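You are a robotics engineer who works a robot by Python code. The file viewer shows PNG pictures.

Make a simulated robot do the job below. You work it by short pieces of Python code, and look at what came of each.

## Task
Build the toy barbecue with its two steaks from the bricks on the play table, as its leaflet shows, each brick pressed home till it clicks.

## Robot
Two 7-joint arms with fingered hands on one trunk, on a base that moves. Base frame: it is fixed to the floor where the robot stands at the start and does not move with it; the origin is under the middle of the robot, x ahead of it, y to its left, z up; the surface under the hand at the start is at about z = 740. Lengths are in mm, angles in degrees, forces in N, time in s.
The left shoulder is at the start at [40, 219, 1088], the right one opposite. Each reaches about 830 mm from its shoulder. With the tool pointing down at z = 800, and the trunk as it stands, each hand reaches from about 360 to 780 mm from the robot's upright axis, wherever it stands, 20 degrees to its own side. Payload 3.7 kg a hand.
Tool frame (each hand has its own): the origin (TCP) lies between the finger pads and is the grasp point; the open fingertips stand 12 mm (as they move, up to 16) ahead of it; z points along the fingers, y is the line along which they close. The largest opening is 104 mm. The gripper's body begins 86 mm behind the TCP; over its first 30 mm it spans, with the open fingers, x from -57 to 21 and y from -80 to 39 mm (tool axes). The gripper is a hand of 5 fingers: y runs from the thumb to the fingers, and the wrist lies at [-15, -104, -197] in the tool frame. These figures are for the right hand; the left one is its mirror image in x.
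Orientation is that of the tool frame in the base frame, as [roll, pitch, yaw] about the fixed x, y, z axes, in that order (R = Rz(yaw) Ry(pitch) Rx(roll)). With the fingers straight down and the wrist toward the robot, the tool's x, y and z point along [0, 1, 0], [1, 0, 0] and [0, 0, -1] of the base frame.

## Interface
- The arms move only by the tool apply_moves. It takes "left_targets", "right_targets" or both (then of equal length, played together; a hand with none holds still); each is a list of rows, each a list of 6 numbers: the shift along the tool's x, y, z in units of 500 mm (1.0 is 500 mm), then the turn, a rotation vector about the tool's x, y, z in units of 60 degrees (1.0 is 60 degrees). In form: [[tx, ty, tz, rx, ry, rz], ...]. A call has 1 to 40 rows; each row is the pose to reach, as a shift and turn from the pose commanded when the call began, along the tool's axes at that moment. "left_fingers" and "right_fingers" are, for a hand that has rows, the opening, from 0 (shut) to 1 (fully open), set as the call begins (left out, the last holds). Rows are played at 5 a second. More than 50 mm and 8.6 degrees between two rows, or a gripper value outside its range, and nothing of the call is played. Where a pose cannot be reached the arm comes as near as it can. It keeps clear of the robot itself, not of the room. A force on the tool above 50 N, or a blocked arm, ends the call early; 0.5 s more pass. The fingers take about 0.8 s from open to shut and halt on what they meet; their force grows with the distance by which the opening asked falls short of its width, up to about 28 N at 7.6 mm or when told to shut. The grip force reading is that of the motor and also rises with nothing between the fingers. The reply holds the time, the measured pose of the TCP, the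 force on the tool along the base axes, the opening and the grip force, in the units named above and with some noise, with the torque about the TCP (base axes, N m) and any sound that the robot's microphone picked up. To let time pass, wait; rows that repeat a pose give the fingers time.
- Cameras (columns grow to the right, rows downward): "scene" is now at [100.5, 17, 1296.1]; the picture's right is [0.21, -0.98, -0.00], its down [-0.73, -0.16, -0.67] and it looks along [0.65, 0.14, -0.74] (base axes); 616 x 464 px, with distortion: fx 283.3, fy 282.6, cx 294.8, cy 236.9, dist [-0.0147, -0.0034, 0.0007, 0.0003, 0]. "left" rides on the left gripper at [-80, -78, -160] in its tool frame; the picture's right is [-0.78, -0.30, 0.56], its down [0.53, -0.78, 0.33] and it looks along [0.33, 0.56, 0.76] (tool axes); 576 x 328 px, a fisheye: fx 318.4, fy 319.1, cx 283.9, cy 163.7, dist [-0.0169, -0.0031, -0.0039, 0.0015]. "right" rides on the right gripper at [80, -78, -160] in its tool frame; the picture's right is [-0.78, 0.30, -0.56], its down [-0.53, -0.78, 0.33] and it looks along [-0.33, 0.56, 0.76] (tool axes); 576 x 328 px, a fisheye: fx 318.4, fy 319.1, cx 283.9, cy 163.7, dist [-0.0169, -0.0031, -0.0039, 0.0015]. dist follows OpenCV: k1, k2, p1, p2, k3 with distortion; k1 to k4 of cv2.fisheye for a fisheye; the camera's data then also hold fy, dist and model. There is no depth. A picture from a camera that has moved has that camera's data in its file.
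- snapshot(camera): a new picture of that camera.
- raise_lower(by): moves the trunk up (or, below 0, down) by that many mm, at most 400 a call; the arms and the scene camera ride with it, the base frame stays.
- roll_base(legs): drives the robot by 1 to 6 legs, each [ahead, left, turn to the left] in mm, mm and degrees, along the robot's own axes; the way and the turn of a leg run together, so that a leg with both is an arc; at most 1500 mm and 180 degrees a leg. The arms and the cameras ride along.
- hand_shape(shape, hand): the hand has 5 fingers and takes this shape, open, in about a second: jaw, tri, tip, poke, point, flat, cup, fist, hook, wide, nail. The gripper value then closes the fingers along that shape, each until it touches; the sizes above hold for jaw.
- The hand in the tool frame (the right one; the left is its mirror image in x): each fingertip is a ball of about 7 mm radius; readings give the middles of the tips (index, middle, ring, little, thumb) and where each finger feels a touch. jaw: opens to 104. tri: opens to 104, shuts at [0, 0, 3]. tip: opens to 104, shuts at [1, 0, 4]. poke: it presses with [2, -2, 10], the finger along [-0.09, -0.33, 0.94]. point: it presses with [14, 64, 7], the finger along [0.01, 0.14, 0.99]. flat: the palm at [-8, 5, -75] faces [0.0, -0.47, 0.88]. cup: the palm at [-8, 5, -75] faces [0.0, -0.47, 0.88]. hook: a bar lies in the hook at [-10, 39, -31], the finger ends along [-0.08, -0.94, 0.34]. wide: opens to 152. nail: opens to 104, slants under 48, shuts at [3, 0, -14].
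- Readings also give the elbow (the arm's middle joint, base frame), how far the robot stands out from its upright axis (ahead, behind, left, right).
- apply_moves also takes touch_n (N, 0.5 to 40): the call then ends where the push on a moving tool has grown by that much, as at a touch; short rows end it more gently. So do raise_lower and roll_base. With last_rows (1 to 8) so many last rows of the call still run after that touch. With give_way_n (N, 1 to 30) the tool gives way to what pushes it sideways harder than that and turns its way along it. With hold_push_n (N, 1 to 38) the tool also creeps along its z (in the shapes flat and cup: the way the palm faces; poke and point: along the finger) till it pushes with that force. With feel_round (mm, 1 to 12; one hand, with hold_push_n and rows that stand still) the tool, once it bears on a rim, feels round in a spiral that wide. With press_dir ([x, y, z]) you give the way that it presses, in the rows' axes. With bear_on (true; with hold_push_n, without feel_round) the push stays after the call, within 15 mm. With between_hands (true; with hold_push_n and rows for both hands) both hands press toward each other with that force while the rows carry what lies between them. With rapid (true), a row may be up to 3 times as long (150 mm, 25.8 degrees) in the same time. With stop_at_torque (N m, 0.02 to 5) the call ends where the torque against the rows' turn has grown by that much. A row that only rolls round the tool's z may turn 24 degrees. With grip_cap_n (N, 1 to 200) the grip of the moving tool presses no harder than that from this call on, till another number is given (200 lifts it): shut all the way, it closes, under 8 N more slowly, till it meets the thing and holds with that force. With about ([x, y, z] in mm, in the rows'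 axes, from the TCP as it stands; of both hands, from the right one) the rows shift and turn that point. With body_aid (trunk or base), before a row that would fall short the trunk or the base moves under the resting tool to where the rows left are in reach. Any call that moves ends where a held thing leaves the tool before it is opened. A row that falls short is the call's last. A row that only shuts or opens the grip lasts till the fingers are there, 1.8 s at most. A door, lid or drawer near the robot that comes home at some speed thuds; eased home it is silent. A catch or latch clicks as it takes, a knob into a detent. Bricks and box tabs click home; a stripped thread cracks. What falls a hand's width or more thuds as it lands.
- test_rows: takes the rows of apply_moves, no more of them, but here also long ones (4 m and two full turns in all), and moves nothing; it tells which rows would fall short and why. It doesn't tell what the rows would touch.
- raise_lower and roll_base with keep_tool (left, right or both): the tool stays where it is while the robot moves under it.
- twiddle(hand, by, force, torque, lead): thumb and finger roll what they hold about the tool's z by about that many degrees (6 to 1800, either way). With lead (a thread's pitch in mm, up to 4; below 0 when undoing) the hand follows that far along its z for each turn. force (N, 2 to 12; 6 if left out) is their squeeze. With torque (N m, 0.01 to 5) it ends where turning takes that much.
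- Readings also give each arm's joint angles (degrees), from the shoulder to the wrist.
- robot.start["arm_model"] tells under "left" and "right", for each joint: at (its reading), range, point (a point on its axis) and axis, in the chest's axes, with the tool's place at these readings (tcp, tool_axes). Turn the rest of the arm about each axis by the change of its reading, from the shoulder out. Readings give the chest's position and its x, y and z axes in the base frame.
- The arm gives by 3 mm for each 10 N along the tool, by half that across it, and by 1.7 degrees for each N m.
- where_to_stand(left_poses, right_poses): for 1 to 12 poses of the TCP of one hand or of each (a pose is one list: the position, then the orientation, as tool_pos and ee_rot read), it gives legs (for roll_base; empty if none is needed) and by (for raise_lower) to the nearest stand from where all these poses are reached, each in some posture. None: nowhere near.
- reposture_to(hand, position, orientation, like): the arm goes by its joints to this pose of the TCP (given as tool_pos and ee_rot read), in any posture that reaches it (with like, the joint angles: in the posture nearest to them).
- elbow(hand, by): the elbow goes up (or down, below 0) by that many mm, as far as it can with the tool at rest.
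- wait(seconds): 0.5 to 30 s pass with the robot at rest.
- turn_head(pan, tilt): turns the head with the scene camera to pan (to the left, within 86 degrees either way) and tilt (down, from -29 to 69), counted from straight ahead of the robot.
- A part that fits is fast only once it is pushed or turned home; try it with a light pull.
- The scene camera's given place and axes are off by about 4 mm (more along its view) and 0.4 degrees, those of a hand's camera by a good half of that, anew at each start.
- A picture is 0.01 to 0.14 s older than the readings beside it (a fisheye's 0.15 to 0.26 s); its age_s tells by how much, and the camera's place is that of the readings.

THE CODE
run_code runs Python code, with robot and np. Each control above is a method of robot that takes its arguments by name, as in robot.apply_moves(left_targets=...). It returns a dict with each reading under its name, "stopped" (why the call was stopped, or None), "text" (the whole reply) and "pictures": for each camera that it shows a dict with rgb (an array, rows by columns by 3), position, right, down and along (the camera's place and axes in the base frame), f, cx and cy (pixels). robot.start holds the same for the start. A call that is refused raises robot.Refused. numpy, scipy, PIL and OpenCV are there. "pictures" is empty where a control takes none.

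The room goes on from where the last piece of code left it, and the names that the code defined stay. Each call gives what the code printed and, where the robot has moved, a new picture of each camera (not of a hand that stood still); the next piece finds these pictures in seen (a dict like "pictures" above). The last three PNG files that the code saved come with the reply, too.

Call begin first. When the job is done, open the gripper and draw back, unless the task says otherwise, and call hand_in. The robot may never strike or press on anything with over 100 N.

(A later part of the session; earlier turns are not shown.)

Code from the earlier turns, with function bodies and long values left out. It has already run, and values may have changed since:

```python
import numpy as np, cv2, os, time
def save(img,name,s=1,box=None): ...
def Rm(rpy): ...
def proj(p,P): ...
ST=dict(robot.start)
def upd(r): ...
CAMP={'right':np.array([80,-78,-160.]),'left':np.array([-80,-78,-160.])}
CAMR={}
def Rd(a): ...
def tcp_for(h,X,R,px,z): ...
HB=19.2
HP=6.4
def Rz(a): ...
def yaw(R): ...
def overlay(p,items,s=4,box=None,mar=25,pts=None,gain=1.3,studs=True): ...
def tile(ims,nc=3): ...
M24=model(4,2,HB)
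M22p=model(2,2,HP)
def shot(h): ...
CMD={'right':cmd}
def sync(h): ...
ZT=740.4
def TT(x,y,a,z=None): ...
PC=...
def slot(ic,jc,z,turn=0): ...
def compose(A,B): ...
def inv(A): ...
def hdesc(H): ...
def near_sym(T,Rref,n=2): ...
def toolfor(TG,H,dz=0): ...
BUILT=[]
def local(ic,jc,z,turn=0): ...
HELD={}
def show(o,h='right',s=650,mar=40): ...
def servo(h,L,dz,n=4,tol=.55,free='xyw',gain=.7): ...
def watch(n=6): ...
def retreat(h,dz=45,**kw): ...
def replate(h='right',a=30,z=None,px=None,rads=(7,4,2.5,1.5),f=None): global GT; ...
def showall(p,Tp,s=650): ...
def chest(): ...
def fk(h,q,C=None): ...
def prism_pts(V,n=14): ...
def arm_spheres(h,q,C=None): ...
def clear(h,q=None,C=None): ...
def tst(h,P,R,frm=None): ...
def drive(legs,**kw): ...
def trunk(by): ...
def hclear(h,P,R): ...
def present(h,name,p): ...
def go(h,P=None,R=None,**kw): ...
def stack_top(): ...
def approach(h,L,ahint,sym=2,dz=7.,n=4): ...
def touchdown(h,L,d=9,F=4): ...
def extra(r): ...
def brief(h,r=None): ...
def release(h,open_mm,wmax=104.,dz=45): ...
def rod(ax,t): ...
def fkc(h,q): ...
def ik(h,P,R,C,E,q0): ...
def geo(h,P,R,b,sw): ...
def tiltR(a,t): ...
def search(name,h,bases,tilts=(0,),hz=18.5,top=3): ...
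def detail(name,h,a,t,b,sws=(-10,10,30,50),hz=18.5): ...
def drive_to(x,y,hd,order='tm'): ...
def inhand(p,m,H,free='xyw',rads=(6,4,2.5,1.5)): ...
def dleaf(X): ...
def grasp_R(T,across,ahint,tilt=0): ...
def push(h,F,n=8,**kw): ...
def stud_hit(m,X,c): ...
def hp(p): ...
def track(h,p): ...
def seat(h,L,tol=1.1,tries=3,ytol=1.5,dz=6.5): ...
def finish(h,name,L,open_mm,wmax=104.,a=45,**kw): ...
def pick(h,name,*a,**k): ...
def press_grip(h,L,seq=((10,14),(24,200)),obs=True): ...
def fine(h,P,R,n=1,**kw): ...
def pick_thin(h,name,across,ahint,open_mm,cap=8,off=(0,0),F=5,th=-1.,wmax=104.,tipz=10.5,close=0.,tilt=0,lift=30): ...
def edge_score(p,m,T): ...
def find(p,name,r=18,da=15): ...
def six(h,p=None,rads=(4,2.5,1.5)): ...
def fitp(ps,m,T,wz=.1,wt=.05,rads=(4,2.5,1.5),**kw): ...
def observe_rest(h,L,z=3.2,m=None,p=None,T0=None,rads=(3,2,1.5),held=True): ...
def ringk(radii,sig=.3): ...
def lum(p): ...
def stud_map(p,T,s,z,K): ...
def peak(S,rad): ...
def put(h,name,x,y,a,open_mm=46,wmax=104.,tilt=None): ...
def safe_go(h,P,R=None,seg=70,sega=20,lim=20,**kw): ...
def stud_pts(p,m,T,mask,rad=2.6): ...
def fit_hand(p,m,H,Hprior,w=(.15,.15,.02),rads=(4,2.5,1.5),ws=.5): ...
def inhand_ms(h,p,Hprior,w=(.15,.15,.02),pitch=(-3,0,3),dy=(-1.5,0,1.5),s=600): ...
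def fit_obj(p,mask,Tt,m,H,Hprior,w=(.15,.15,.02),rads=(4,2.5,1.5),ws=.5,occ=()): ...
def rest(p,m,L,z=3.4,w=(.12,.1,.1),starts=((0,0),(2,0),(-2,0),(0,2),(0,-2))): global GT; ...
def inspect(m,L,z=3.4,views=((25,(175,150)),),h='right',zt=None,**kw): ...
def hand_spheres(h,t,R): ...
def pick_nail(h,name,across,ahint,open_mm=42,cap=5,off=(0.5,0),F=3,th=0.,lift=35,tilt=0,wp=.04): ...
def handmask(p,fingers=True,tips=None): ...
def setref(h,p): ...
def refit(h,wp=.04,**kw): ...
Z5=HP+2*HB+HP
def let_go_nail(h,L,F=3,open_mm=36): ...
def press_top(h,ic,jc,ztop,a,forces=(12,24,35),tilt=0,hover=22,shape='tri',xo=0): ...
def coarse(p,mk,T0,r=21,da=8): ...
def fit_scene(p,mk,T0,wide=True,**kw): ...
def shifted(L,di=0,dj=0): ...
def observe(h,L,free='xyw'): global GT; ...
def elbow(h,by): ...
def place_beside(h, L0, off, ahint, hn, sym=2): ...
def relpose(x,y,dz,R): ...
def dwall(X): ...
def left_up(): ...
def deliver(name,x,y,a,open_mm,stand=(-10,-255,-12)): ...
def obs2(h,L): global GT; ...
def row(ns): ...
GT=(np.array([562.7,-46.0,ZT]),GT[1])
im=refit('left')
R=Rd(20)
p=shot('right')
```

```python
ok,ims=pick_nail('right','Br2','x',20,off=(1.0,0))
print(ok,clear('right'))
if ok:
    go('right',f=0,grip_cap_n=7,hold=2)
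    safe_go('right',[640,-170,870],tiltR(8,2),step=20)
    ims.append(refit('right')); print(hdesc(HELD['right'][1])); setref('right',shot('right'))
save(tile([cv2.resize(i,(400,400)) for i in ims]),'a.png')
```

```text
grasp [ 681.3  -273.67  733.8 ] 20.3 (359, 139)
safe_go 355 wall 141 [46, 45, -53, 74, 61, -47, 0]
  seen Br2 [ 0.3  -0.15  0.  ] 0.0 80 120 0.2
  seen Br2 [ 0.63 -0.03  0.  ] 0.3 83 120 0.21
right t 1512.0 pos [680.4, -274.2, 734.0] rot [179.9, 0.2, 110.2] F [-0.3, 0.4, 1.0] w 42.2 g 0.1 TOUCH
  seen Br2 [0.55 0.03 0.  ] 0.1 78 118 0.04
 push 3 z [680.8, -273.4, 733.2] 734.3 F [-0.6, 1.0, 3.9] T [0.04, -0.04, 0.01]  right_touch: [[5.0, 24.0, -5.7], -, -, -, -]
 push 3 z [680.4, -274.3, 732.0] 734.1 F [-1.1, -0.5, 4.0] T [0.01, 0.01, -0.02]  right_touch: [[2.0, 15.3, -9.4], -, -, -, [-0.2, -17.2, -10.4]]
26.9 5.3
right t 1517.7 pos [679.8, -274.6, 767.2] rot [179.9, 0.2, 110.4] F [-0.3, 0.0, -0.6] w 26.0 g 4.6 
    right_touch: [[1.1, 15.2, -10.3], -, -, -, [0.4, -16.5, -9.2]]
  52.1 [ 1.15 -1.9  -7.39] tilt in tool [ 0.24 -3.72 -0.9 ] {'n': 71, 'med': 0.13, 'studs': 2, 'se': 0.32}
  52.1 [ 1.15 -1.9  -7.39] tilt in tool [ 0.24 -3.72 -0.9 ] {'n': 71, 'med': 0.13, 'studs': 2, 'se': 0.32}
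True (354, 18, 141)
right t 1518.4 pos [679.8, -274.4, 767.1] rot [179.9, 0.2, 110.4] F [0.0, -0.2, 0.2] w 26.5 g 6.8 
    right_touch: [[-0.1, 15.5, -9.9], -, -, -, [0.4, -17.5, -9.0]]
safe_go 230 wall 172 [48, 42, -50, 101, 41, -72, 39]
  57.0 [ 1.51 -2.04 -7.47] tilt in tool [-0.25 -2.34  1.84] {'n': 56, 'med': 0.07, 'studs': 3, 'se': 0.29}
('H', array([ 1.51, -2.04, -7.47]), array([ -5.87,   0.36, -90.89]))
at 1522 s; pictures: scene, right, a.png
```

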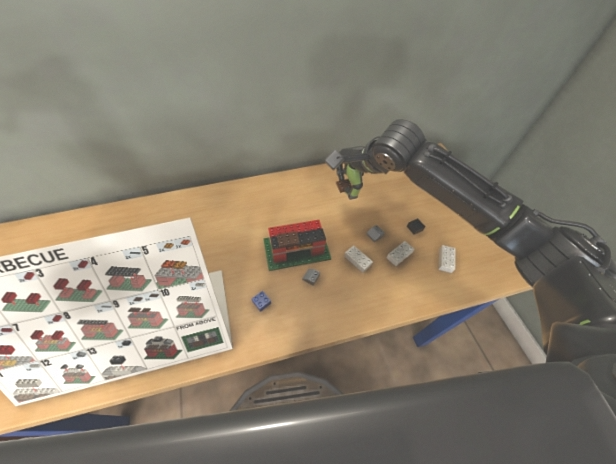

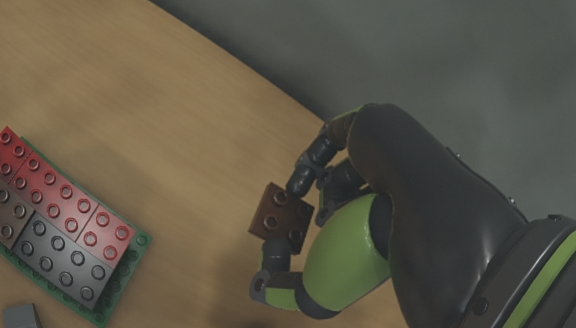

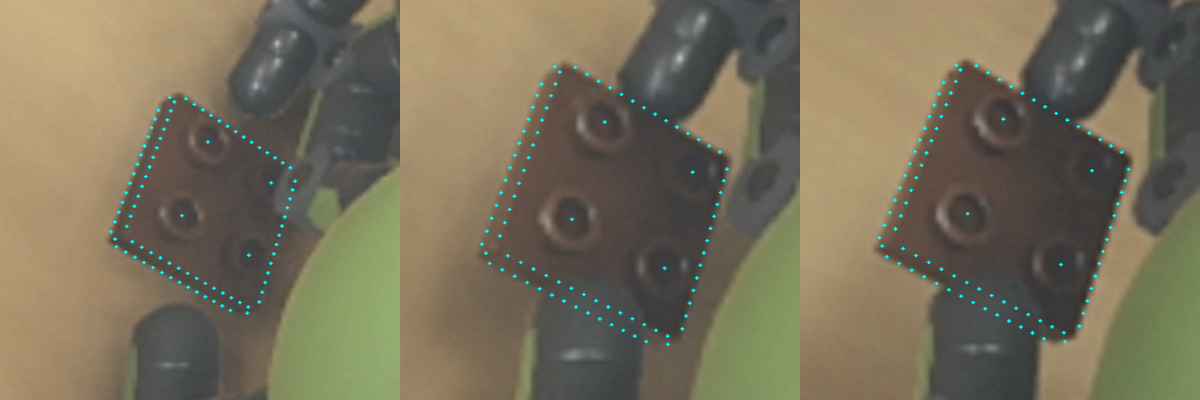

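```python
L,o=approach('right',local(6.5,1.5,Z5+HB+HP),5,sym=4,dz=7.)
ok,o=seat('right',L,tol=1.0); print(ok)
save(show(o),'a.png')
```

```text
target [551.19 -81.1  809.63] [179.55  -5.87  95.59] (134, 250)
   coarse shift [0.  1.5] -2.0
  err [ 1.86  0.68 15.58] yaw 4.0 ncc 0.80 | plate [561.2 -45.5 741.6] -85.6 (746, 11) 0.21
  err [0.24 1.25 6.7 ] yaw 0.1 ncc 0.81 | plate [561.3 -45.5 740.8] -85.6 (805, 25) 0.21
  err [-1.    0.05  7.87] yaw -2.0 ncc 0.77 | plate [561.3 -46.7 741.3] -85.6 (799, 18) 0.23
  err [-0.74 -0.52  5.46] yaw -0.4 ncc 0.78 | plate [562.9 -46.5 740.8] -85.4 (754, 24) 0.21
  err [-0.15  0.49  7.61] yaw 0.2 ncc 0.79 | plate [561.4 -46.7 740.6] -85.5 (799, 25) 0.23
right t 1529.8 pos [550.7, -79.1, 815.0] rot [179.5, -6.1, 94.0] F [0.0, 0.1, 1.2] w 27.0 g 7.0 TOUCH
    right_touch: [[0.6, 14.7, -9.4], -, -, -, [0.1, -16.5, -9.3]]
   coarse shift [ 1.5 -1.5] -2.0
  err [0.32 1.78 4.45] yaw 0.5 ncc 0.74 | plate [562.4 -46.9 741.1] -85.6 (780, 11) 0.22
  err [-0.67  1.53  8.68] yaw 0.6 ncc 0.78 | plate [561.1 -46.4 741.4] -85.5 (770, 9) 0.22
  err [0.18 1.3  6.21] yaw 0.1 ncc 0.80 | plate [561.3 -46.6 739.7] -85.4 (789, 25) 0.22
  err [-0.36 -0.58  7.81] yaw 0.1 ncc 0.77 | plate [560.8 -46.3 741.4] -85.5 (772, 15) 0.22
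  err [0.42 0.4  5.49] yaw -0.6 ncc 0.77 | plate [561.3 -46.2 740.8] -85.5 (793, 24) 0.19
right t 1534.4 pos [548.9, -81.7, 814.8] rot [179.6, -5.9, 93.0] F [0.3, 0.1, 1.8] w 26.8 g 6.4 TOUCH
    right_touch: [[0.3, 14.8, -9.6], -, -, -, [-0.2, -15.8, -8.8]]
  err [ 1.31 -0.04  4.85] yaw -1.0 ncc 0.73 | plate [562.6 -45.8 741.3] -85.5 (773, 19) 0.23
  err [ 0.71 -0.62  6.44] yaw -0.5 ncc 0.78 | plate [562.7 -46.5 741.4] -85.6 (781, 16) 0.24
  err [0.23 0.19 7.25] yaw -0.2 ncc 0.81 | plate [560.9 -46.2 740.5] -85.4 (782, 25) 0.21
right t 1537.7 pos [549.6, -80.7, 813.8] rot [179.5, -5.9, 93.4] F [0.7, -0.4, 0.6] w 27.1 g 6.9 TOUCH
    right_touch: [[-0.4, 15.4, -9.9], -, -, -, [-0.4, -16.2, -9.3]]
  err [-0.28  0.15  3.67] yaw -0.5 ncc 0.74 | plate [561.4 -46.6 740.9] -85.7 (756, 24) 0.2
True
at 1538 s; pictures: scene, right, a.png
```

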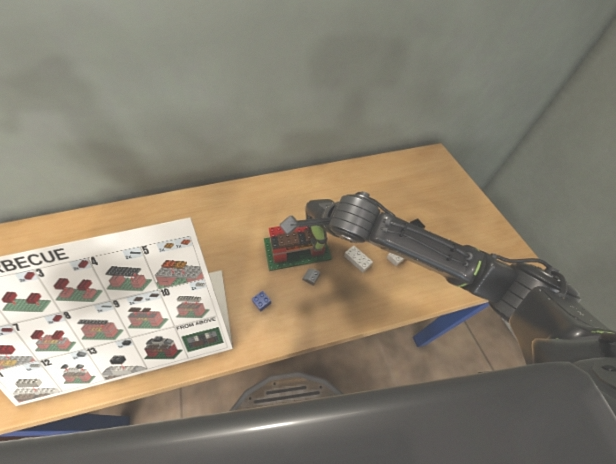

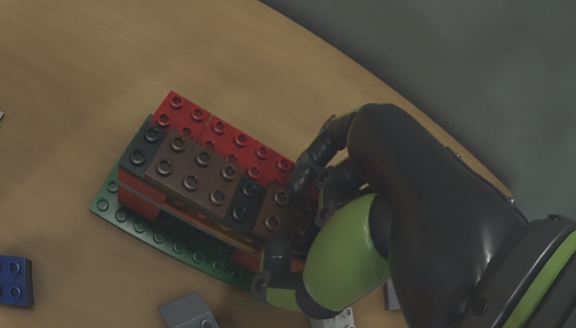

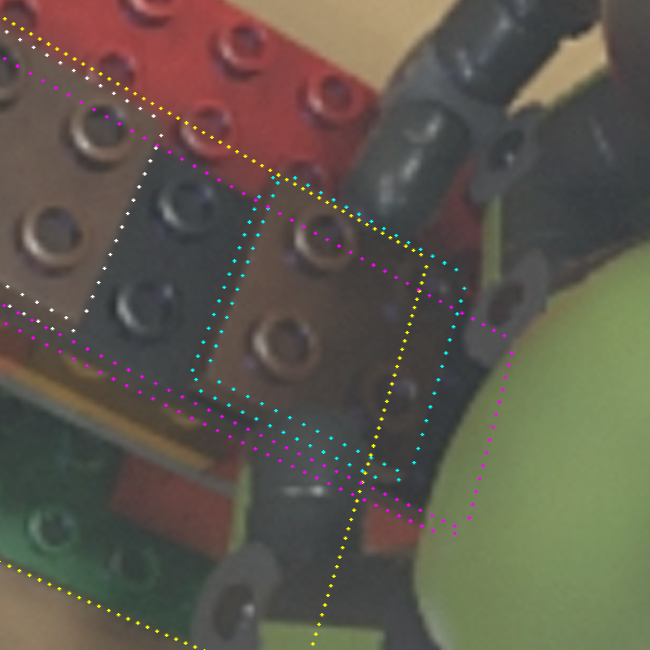

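```python
o=let_go_nail('right',L)
o,ims=inspect(M22p,L,z=3.4,views=((15,(175,150)),(55,(165,150)))); save(tile(ims,2),'a.png')
```

```text
push 3 z [549.7, -80.8, 813.7] 813.7 F [-1.9, -0.5, 2.8] T [-0.01, 0.02, -0.01]  right_touch: [[0.1, 15.2, -10.5], -, -, -, [0.1, -16.3, -8.7]]
  err [-0.21  0.19  3.55] yaw -0.5 ncc 0.74 | plate [561.6 -46.5 740.9] -85.7 (749, 24) 0.21
 push 1.5 z [549.5, -80.9, 813.7] 813.7 F [0.5, 0.9, 1.9] T [0.0, 0.01, 0.01]  right_touch: [[-0.2, 15.6, -9.5], -, -, -, [0.5, -16.3, -8.7]]
  rest [-0.55  0.02  3.79] rot [ 0.57 -0.06 -0.11] {'n': 98, 'med': 0.15, 'studs': 4, 'se': 0.18} | plate [562.03 -47.34 741.01] -85.74 (0.21, [0.2, 0.7])
  rest [-0.14 -0.21  3.64] rot [0.57 0.3  0.19] {'n': 115, 'med': 0.31, 'studs': 4, 'se': 1.8} | plate [560.32 -47.34 740.52] -85.87 (0.28, [0.1, 0.6])
at 1547 s; pictures: scene, right, a.png
```

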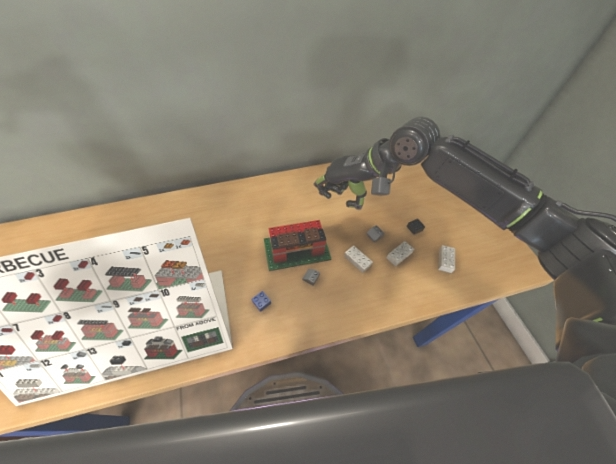

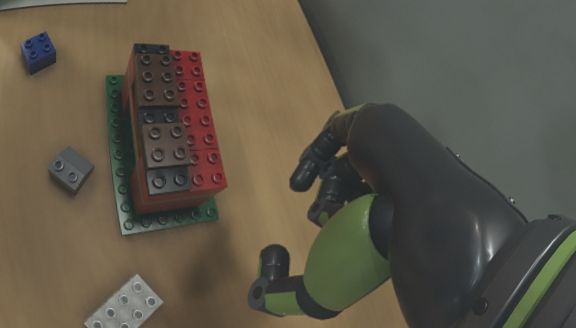

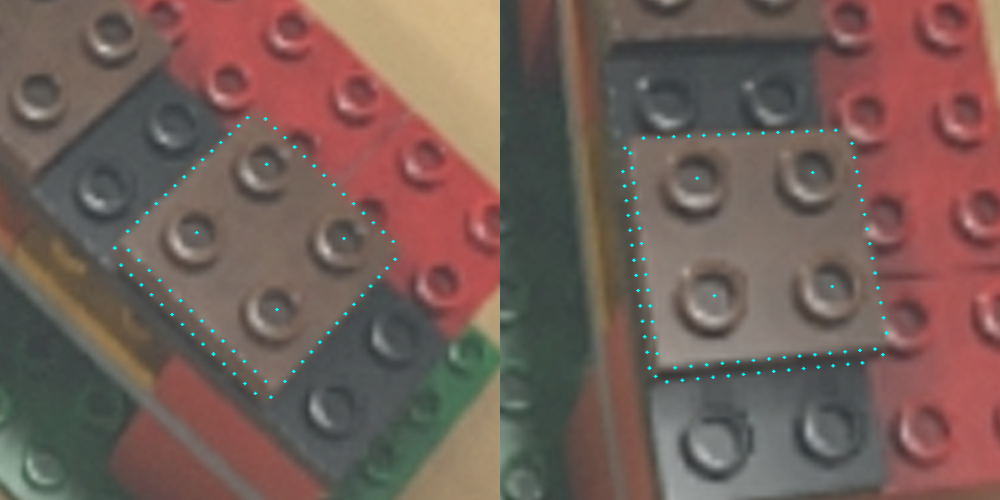

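```python
GT=(np.array([561.5,-46.8,ZT]),GT[1])
n=press_top('right',6.5,1.5,Z5+HB+2*HP,8,forces=(12,20,30),xo=1.5); print('clicks',n)
go('right',CMD['right'][0]+[0,0,12],q=True); go('right',f=.5,hold=3,q=True)
o,ims=inspect(M22p,L,z=0 if n else 3,views=((15,(175,150)),)); save(ims[0],'a.png')
```

```text
right t 1562.0 pos [547.1, -81.4, 837.9] rot [-179.5, 0.0, 97.7] F [-0.6, -0.1, -0.1] w 0.0 g 21.3 TOUCH
  touch at [ 0.43  0.8  -0.58]
 push 12 z [547.6, -82.5, 834.6] 835.1 F [-1.6, -3.8, 11.3] T [0.0, 0.0, 0.02]  
 push 20 z [547.3, -81.0, 833.5] 833.0 F [-4.6, -4.7, 19.5] T [0.01, -0.13, 0.01]  heard: click
 push 3 z [547.7, -81.1, 834.6] 834.3 F [-0.9, -0.9, 2.9] T [0.02, 0.0, -0.01]  
clicks 1
  rest [-0.63  0.4   0.07] rot [ 0.07 -0.13  0.13] {'n': 98, 'med': 0.14, 'studs': 4, 'se': 0.23} | plate [561.8  -46.62 740.51] -85.81 (0.18, [0.1, 0.5])
at 1573 s; pictures: scene, right, a.png
```

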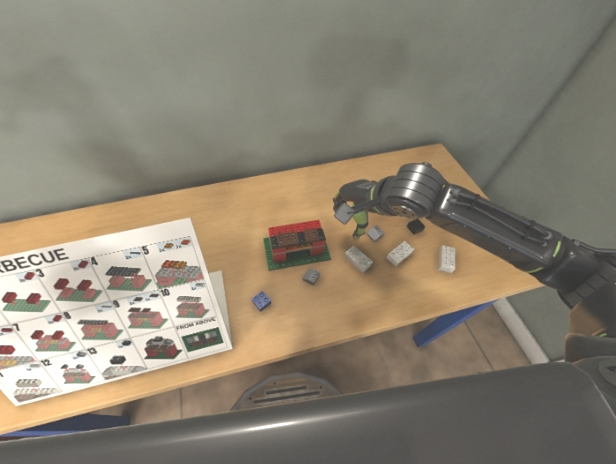

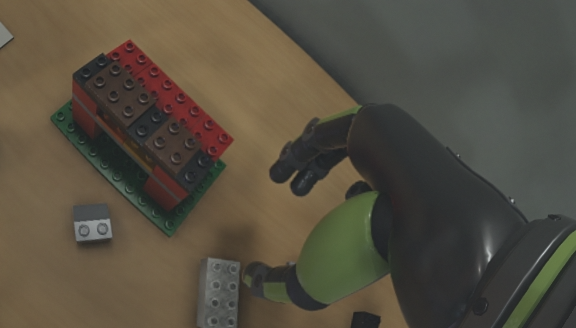

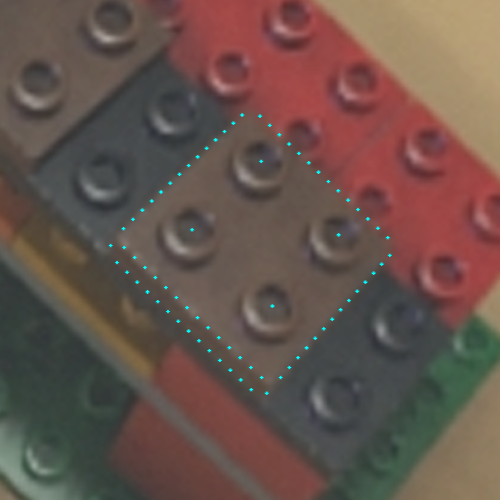

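```python
BUILT.append(('Br2',M22p,L)); print(ST['right_shape'])
safe_go('right',[520,-200,850],Rd(34),f=80/104)
ok,ims=pick('right','W2','x',34,17.5,78,cap=12,dolook=False,lift=60)
print(ok,clear('right')); save(tile(ims),'a.png')
```

```text
tri
safe_go 292 wall 290 [35, 65, -51, 120, 57, -54, 17]
grasp [ 509.17 -196.62  757.9 ] 34.1 clear (277, 300)
safe_go 279 wall 303 [30, 63, -55, 116, 48, -46, 19]
  seen W2 [-1.06  1.12  0.  ] 0.2 190 210 0.14
  seen W2 [-1.28  1.2   0.  ] 0.2 164 206 0.11
right t 1579.0 pos [510.7, -196.5, 758.6] rot [179.7, -0.2, 124.5] F [0.3, 0.5, 0.7] w 59.3 g 12.1 
    right_touch: [[8.8, 28.3, 3.4], [-9.6, 28.0, 4.7], -, -, [-0.7, -35.1, 2.7]]
right t 1581.3 pos [511.1, -197.4, 818.5] rot [179.7, -0.2, 124.5] F [0.0, -0.5, -0.5] w 56.9 g 12.2 
    right_touch: [[9.1, 28.7, 4.0], [-7.6, 28.1, 4.2], -, -, [-0.4, -35.1, 3.3]]
[757.7 757.3 758.6 757.9] H [ 2.07 -3.95 17.46] [ -0.22   0.33 -90.94] 163 0.12
True (286, 18, 300)
at 1581 s; pictures: scene, right, a.png
```

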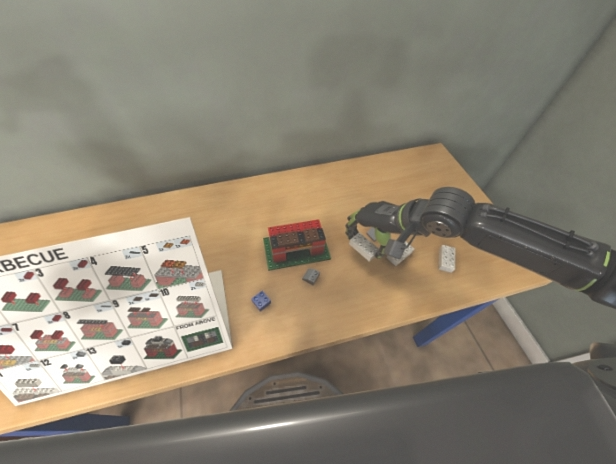

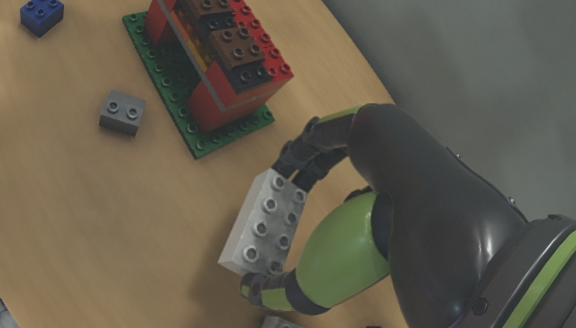

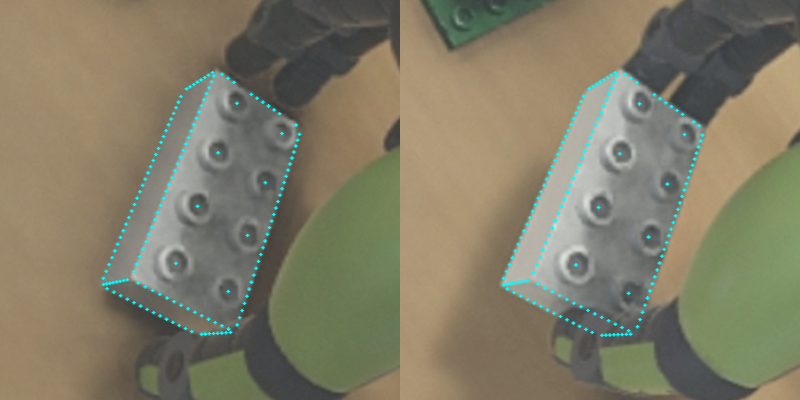

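```python
safe_go('right',[580,-200,890],Rd(55))
drive_to(145,60,20); upd(robot.turn_head(pan=-22,tilt=57)); print(CMD['right'][0],yaw(CMD['right'][1])-90,ST['right_joint angles'])
safe_go('right',[590,-40,885],Rd(94))
L,o=place_beside('right',local(2.5,3.5,Z5+HB),(0,2.0),94,13.5)
print(clear('right'),o['d'],o['rv']); save(show(o),'a.png')
```

```text
safe_go 308 wall 233 [50, 57, -52, 101, 83, -62, -22]
drive clearance leaflet [287 175] wall [381 116]
base [141.9, 66.8, 20.2] t 1585.9 None right_touch: [[9.2, 28.9, 4.0], [-8.3, 27.3, 4.2], -, -, [0.6, -34.7, 3.7]]
[677.25  22.93 888.01] 75.24589450614533 [50.4, 56.7, -52.1, 100.9, 83.3, -61.9, -21.6]
safe_go 171 wall 210 [40, 72, -48, 114, 100, -61, -44]
target [579.2   -9.36 828.27] [ 179.66   -0.21 -174.86] (156, 212)
   coarse shift [4.5 1.5] -0.5
  err [ 3.98 -3.86 26.71] yaw -1.3 ncc 0.87 | plate [564.8 -46.  741.1] -86.0 (606, 22) 0.35
  err [-0.7  -0.11 15.51] yaw 0.1 ncc 0.87 | plate [564.3 -45.4 740.8] -85.6 (539, 23) 0.3
  err [ 0.    0.57 16.35] yaw 1.6 ncc 0.87 | plate [564.6 -46.6 740.6] -86.0 (535, 24) 0.29
  err [-0.52  1.04 16.69] yaw -0.0 ncc 0.87 | plate [562.8 -44.9 740.9] -86.1 (514, 23) 0.27
  err [0.02 1.19 6.59] yaw -0.9 ncc 0.88 | plate [562.8 -45.5 740.9] -86.0 (571, 20) 0.39
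  err [-0.65  0.86  4.92] yaw -0.2 ncc 0.87 | plate [563.9 -46.7 740.8] -85.9 (568, 20) 0.38
  err [0.   0.47 4.87] yaw 0.3 ncc 0.87 | plate [563.2 -46.3 740.6] -86.1 (555, 18) 0.33
right t 1599.0 pos [579.2, -5.8, 830.3] rot [179.7, 0.1, -174.0] F [0.2, -0.1, 0.8] w 58.1 g 12.1 TOUCH
    right_touch: [[8.8, 29.0, 4.4], [-9.0, 27.8, 3.2], -, -, [-0.3, -36.2, 2.7]]
   coarse shift [3. 3.] 1.0
  err [-0.43  0.1   2.77] yaw 0.1 ncc 0.87 | plate [564.1 -44.3 740.8] -86.1 (572, 15) 0.39
(156, 24, 212) [0.07 0.44 2.77] [ 0.09 -0.27  0.09]
at 1599 s; pictures: scene, right, left, a.png
```

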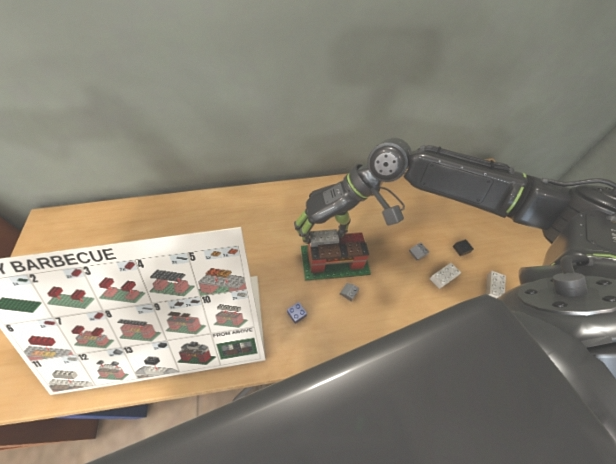

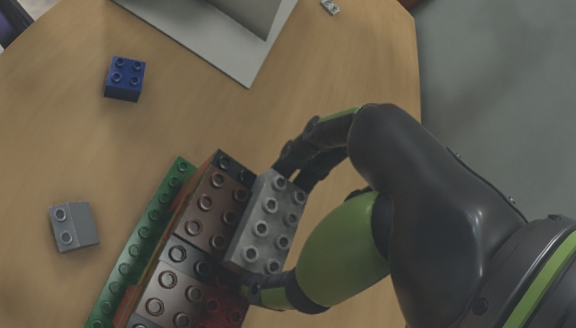

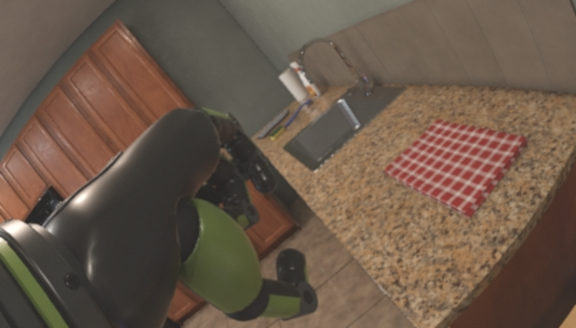

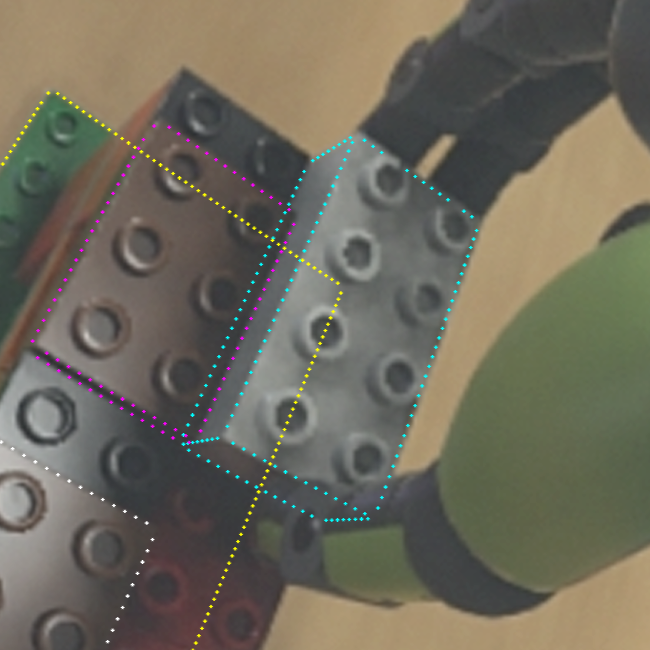

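```python
ck=press_grip('right',L,obs=False); print(ck); o=obs2('right',L)
release('right',76,dz=35)
o,ims=inspect(M24,L,z=0 if ck else 2,views=((70,(175,150)),)); save(ims[0],'a.png')
```

```text
push 10 z [579.7, -7.7, 830.2] 829.2 F [0.3, -1.0, 10.3] T [-0.08, 0.02, -0.05]  right_touch: [[9.5, 28.1, 2.7], [-9.4, 28.0, 3.1], -, -, [0.3, -35.4, 2.1]]
 push 24 z [580.5, -6.9, 825.6] 825.0 F [-2.4, -3.0, 24.4] T [-0.23, 0.02, -0.04]  right_touch: [[9.3, 28.4, 3.1], [-8.8, 27.3, 3.1], -, -, [0.6, -37.3, 3.0]]
False
  err [-2.16  2.39 -3.49] yaw 0.4 ncc 0.86 | plate [565.1 -46.5 740.6] -85.9 (542, 18) 0.34
 push 2 z [580.9, -8.2, 827.2] 826.4 F [-0.9, 1.0, 1.0] T [-0.06, 0.04, -0.02]  right_touch: [[8.5, 27.7, 4.2], [-8.9, 27.9, 3.4], -, -, [0.6, -36.0, 3.0]]
  rest [ 0.18 -0.36  1.55] rot [-0.8  -0.62 -0.04] {'n': 106, 'med': 0.14, 'studs': 8, 'se': 0.25} | plate [564.16 -47.32 740.73] -85.67 (0.28, [0.2, -0.4])
at 1609 s; pictures: scene, right, a.png
```

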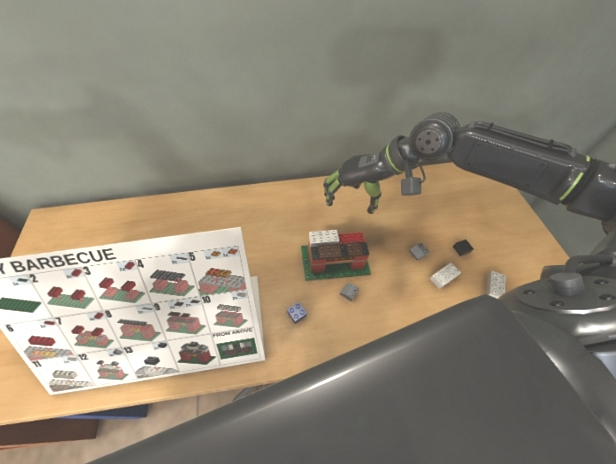

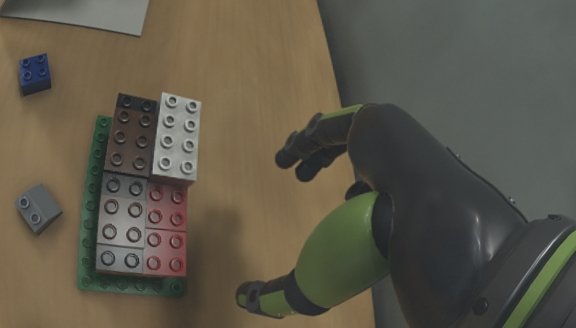

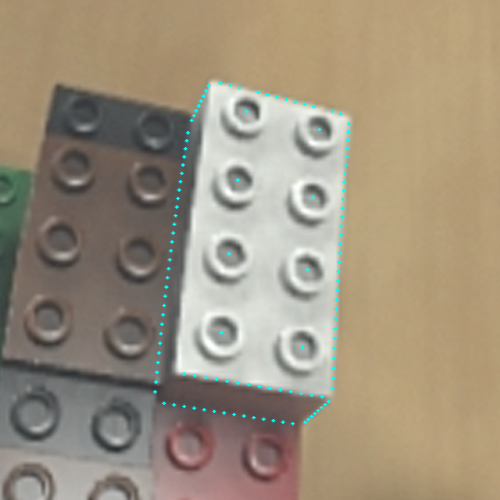

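```python
n=press_top('right',2.5,3.5,Z5+2*HB,94,forces=(15,26,36),xo=1.5); print('clicks',n)
go('right',CMD['right'][0]+[0,0,12],q=True); go('right',f=.5,hold=3,q=True)
o,ims=inspect(M24,L,z=0 if n else 1.5,views=((70,(175,150)),)); save(ims[0],'a.png')
```

```text
right t 1617.4 pos [579.2, -14.1, 844.3] rot [-179.9, -0.1, -176.1] F [0.2, -1.4, 0.7] w 0.0 g 27.9 TOUCH
  touch at [-0.9   1.84  0.46]
 push 15 z [580.8, -13.4, 843.3] 842.9 F [0.0, -2.2, 13.8] T [-0.02, -0.06, 0.01]  
 push 26 z [581.3, -13.1, 843.5] 843.1 F [-1.2, -4.6, 24.5] T [-0.1, -0.06, 0.01]  right_touch: [-, -, -, -, [-0.8, -1.8, 6.5]]
 push 36 z [578.8, -12.9, 844.6] 843.6 F [-4.7, -7.0, 37.4] T [-0.2, -0.08, 0.03]  right_touch: [-, -, -, -, [-0.9, -2.8, 5.7]]
 push 3 z [579.5, -13.8, 843.1] 844.2 F [-0.4, -0.4, 2.7] T [-0.01, -0.02, -0.02]  
clicks 0
  rest [ 0.06 -0.43  1.13] rot [-0.66 -0.56  0.13] {'n': 105, 'med': 0.1, 'studs': 8, 'se': 0.22} | plate [562.08 -46.09 740.26] -85.58 (0.32, [0.4, -0.5])
at 1631 s; pictures: scene, right, a.png
```

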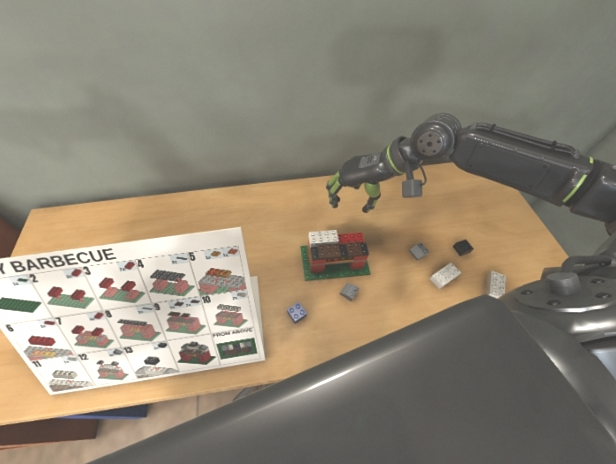

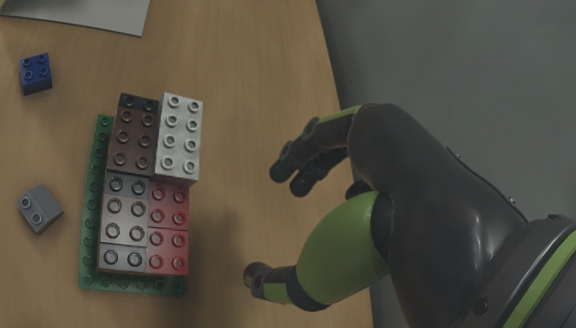

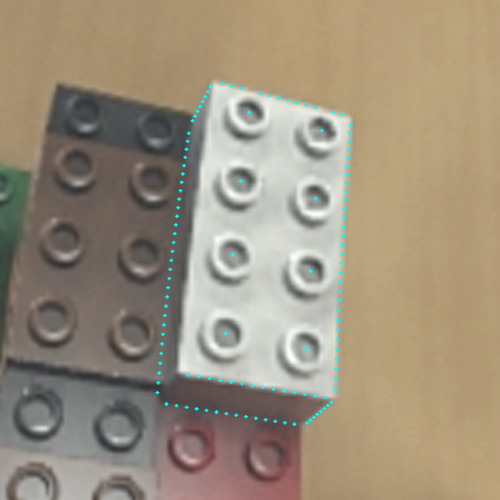

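```python
X=slot(4.5,3.5,Z5+HB)[0]
R=Rd(85)@Rm([-30,0,0]); 
print(R@CAMR['right'][:,2])
d=R@CAMR['right']@np.array([np.sin(-.35),0,np.cos(-.35)]); print(d)
P=X-d*215-R@CAMP['right']; print(P,hclear('right',P,R))
```

```text
[ 0.41  0.83 -0.38]
[ 0.12  0.81 -0.58]
[645.05 -78.85 834.9 ] (261, 164)
at 1631 s; pictures: none, as the robot has not moved
```

```python
P=X-d*225-R@CAMP['right']
safe_go('right',P+[0,0,35],R); safe_go('right',P,R); p=shot('right')
o=rest(p,M24,L,0.5)
uv=proj(p,X[None])[0]; box=(int(uv[0])-60,int(uv[1])-70,int(uv[0])+60,int(uv[1])+50)
save(tile([overlay(p,[],s=650,box=box),overlay(p,[(M24,compose(o['Tp'],L))],s=650,box=box)],2),'a.png')
```

```text
safe_go 249 wall 167 [12, 76, -30, 93, 149, -51, -94]
safe_go 270 wall 167 [13, 72, -34, 89, 148, -52, -97]
  rest [-0.94 -0.2   0.5 ] rot [-0.61  0.12  0.14] {'n': 99, 'med': 0.31, 'studs': 8, 'se': 0.55} | plate [563.2  -46.12 740.46] -85.71 (0.22, [-0.2, 1.0])
at 1634 s; pictures: scene, right, a.png
```

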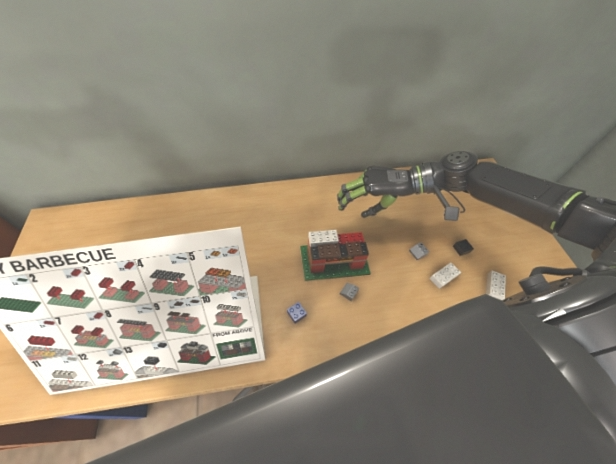

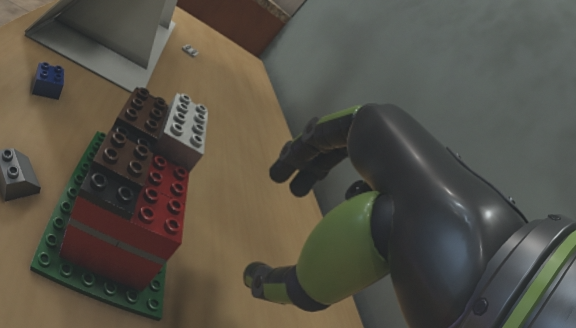

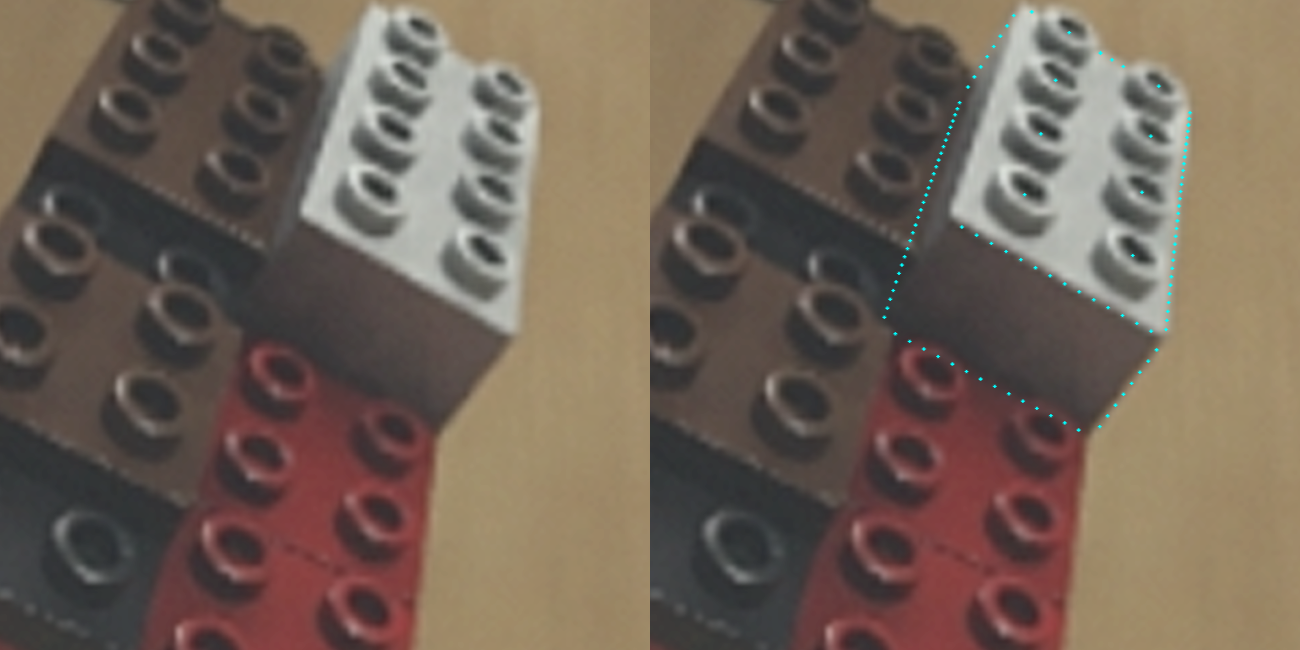

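```python
safe_go('right',CMD['right'][0]+[0,0,45]); safe_go('right',[590,-30,885],Rd(94))
n=press_top('right',2.5,3.25,Z5+2*HB,94,forces=(20,36),xo=0); print('clicks',n)
```

```text
safe_go 262 wall 168 [13, 77, -31, 94, 149, -51, -93]
safe_go 164 wall 208 [39, 69, -46, 114, 97, -63, -42]
right t 1644.4 pos [572.2, -13.5, 843.4] rot [180.0, -0.1, -175.9] F [-0.3, -0.6, 1.6] w 0.0 g 28.2 TOUCH
  touch at [ 0.43 -0.03  1.58]
 push 20 z [572.5, -14.9, 843.0] 844.4 F [-3.7, -5.3, 19.4] T [-0.12, 0.06, 0.01]  right_touch: [-, -, -, -, [1.2, -0.5, 4.9]] | heard: click
 push 3 z [572.8, -14.6, 843.2] 844.5 F [-0.9, -0.3, 3.6] T [0.02, -0.02, 0.0]  
clicks 1
at 1649 s; pictures: scene, right
```

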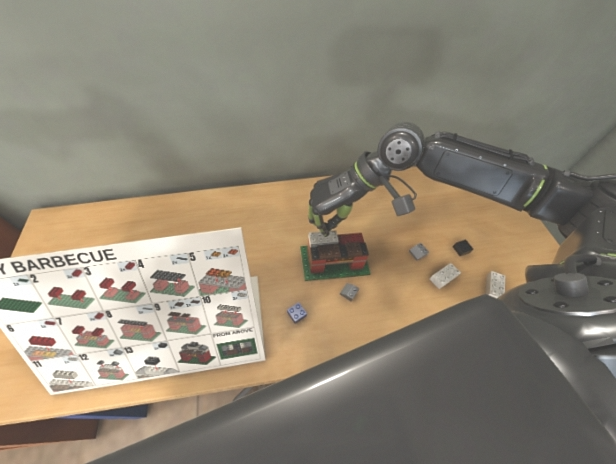

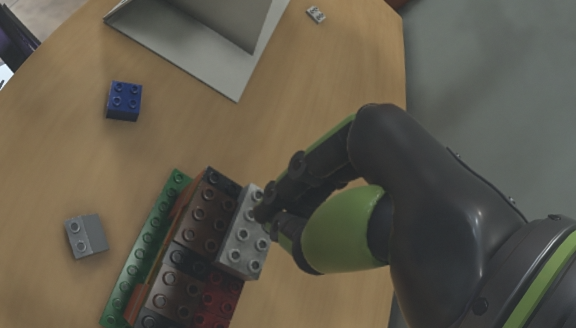

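```python
go('right',CMD['right'][0]+[0,0,12],q=True); go('right',f=.5,hold=3,q=True)
o,ims=inspect(M24,L,z=0.5,views=((70,(175,150)),)); BUILT.append(('W2',M24,L))
safe_go('right',[650,-60,900],Rd(50))
drive_to(70,5,0); upd(robot.turn_head(pan=-12,tilt=56)); print(CMD['right'][0],ST['right_joint angles'])
R=Rd(30); safe_go('right',tcp_for('right',PC['W1'][1][0],R,(195,150),835),R)
p=shot('right'); ims.append(find(p,'W1',r=9,da=5)); save(tile([cv2.resize(i,(500,500)) for i in ims],2),'a.png')
```

```text
rest [-0.28 -0.39  0.61] rot [ 0.13 -0.33  0.16] {'n': 104, 'med': 0.13, 'studs': 8, 'se': 0.17} | plate [563.61 -46.27 740.99] -85.72 (0.31, [0.3, -0.4])
safe_go 193 wall 145 [37, 75, -44, 118, 70, -54, 11]
drive clearance leaflet [247 193] wall [341 145]
base [66.5, 3.8, -0.6] t 1657.7 None 
[ 502.34 -292.8   901.03] [37.1, 74.8, -44.1, 118.2, 70.1, -53.9, 10.7]
safe_go 424 wall 349 [25, 85, -48, 106, 87, -34, -14]
find W1 [ 510.92 -303.78  740.4 ] 121.3 0.41 178 0.14
at 1661 s; pictures: scene, right, left, a.png
```

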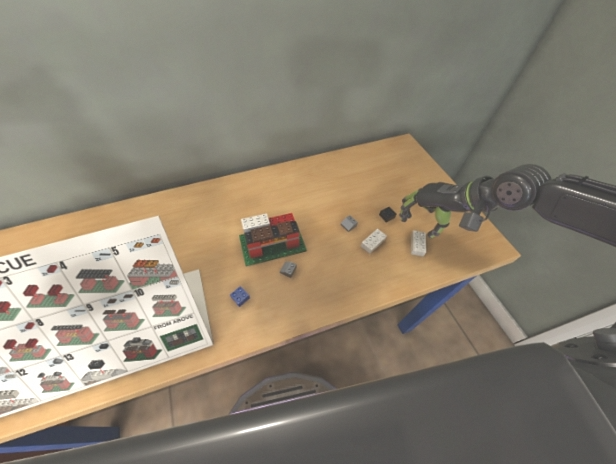

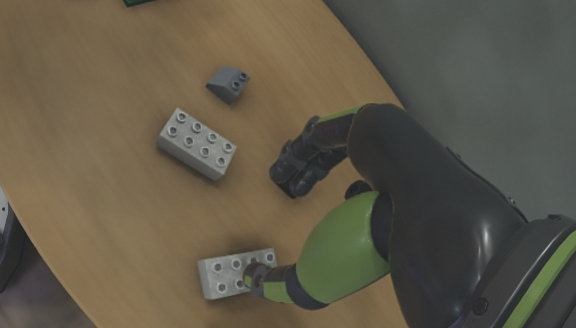

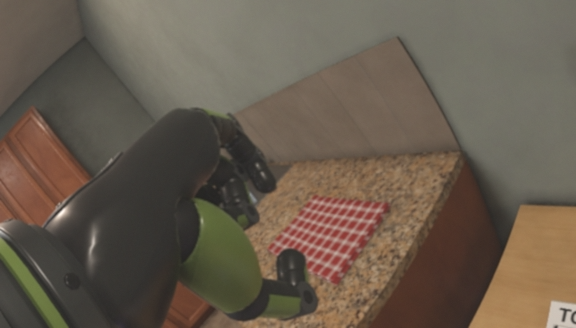

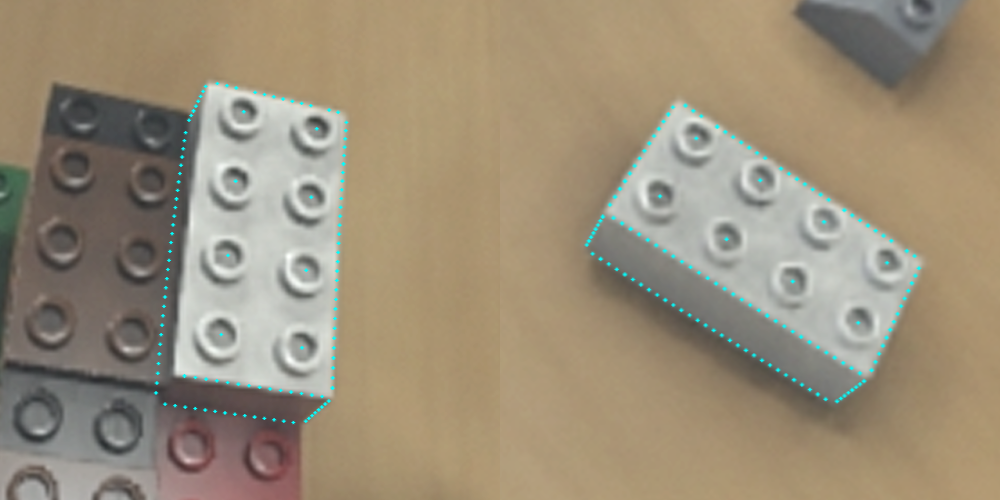

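```python
ok,ims=pick('right','W1','y',31,18.0,48,cap=12,dolook=False,lift=40,off=(-19,0))
print(ok,clear('right'))
if ok:
    p=shot('right'); H0=HELD['right'][1]; ims.append(inhand_ms('right',p,H0,w=(.15,.15,.04),s=400)); print(hdesc(HELD['right'][1]))
save(tile(ims),'a.png')
```

```text
grasp [ 520.78 -320.02  758.4 ] 31.3 clear (395, 302)
safe_go 395 wall 304 [29, 68, -49, 102, 69, -40, -4]
  seen W1 [ 0.19 -1.14  0.  ] -0.4 156 180 0.16
  seen W1 [-0.08 -1.51  0.  ] -0.3 175 180 0.17
right t 1666.4 pos [520.8, -322.3, 758.9] rot [-180.0, 0.0, 121.0] F [-0.8, -0.4, 0.4] w 26.4 g 11.8 
    right_touch: [[8.9, 15.3, 3.8], [-8.1, 14.5, 4.3], -, -, [0.0, -17.2, 3.4]]
right t 1667.9 pos [520.4, -322.3, 798.7] rot [-180.0, 0.1, 121.0] F [1.0, -0.7, 0.3] w 26.7 g 11.9 
    right_touch: [[8.9, 14.5, 3.3], [-8.2, 14.8, 4.1], -, -, [-0.1, -16.5, 3.2]]
[759.1 758.9 758.9 758.4] H [20.3  -1.52 18.42] [ 0.01 -0.   -1.34] 146 0.17
True (399, 18, 306)
  140.1 [20.37 -1.79 17.72] tilt in tool [ 0.52 -0.3  -0.04] {'n': 142, 'med': 0.19, 'studs': 7, 'se': 0.5}
  140.1 [20.37 -1.79 17.72] tilt in tool [ 0.52 -0.3  -0.04] {'n': 142, 'med': 0.19, 'studs': 7, 'se': 0.5}
('H', array([20.37, -1.79, 17.72]), array([ 0.53,  0.31, -1.3 ]))
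at 1668 s; pictures: scene, right, a.png
```

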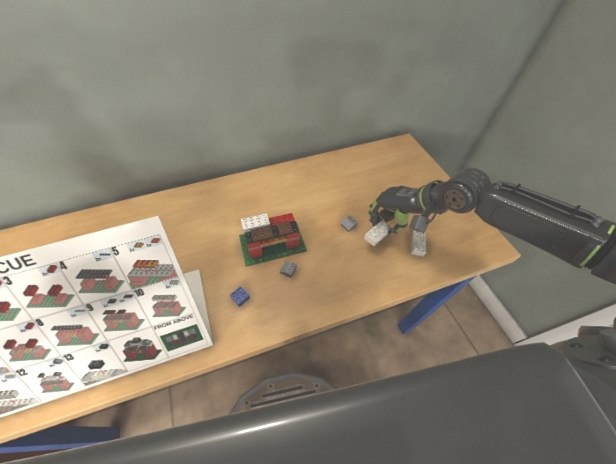

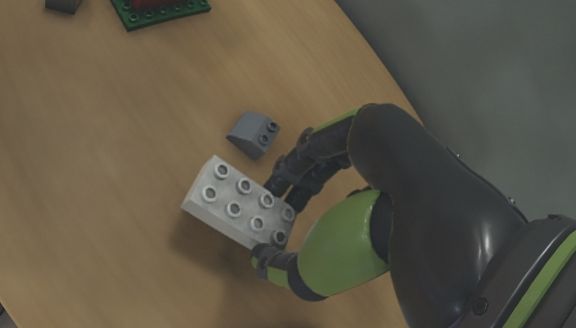

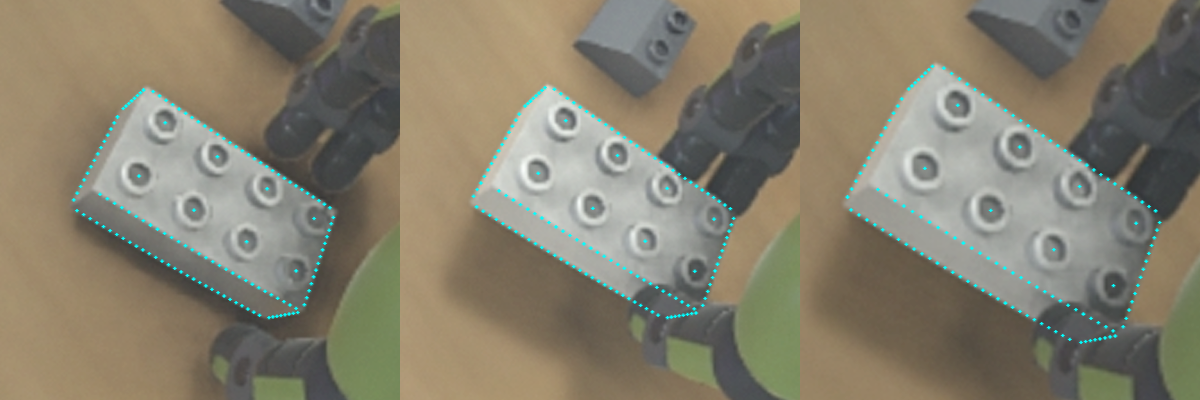

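```python
HELD['right']=(M24,(H0[0]-[0,0,.2],H0[1])); setref('right',shot('right'))
L,o=place_beside('right',local(6.5,3.5,Z5+HB),(2.0,2.0),4,19.2)
print(clear('right'),o['d'],o['rv'],ST['right_touch']); save(show(o),'a.png')
```

```text
target [587.6  -98.88 829.02] [179.99   0.    95.62] (139, 215)
  err [ 0.32  3.61 28.4 ] yaw -0.2 ncc 0.94 | plate [560.6 -44.6 740.8] -85.5 (670, 25) 0.25
  err [-0.78 -0.73 22.89] yaw -0.3 ncc 0.94 | plate [562.4 -45.6 740.5] -85.5 (704, 25) 0.27
  err [ 0.42 -0.81 22.45] yaw -0.5 ncc 0.93 | plate [563.3 -45.3 741.5] -85.5 (683, 23) 0.26
  err [ 0.41  0.09 21.81] yaw 0.0 ncc 0.94 | plate [562.1 -45.1 741.6] -85.5 (687, 25) 0.28
  err [2.21 1.22 6.41] yaw -0.0 ncc 0.93 | plate [562.1 -44.9 741. ] -85.4 (698, 24) 0.28
  err [-0.54  0.05  6.33] yaw 0.1 ncc 0.94 | plate [561.7 -44.2 741.8] -85.6 (693, 23) 0.31
right t 1680.4 pos [584.9, -95.0, 833.7] rot [-179.9, 0.3, 96.7] F [1.1, -0.6, -0.9] w 26.4 g 11.9 TOUCH
    right_touch: [[9.1, 14.8, 4.1], [-8.9, 14.4, 4.0], -, -, [-0.4, -16.9, 2.3]]
  err [0.42 0.28 3.48] yaw -0.5 ncc 0.92 | plate [562.9 -44.3 741.7] -85.4 (702, 23) 0.3
(135, 18, 218) [ 0.31 -0.4   3.48] [-0.29  0.05 -0.47] [[9.1, 14.8, 4.1], [-8.9, 14.4, 4.0], None, None, [-0.4, -16.9, 2.3]]
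at 1680 s; pictures: scene, right, a.png
```

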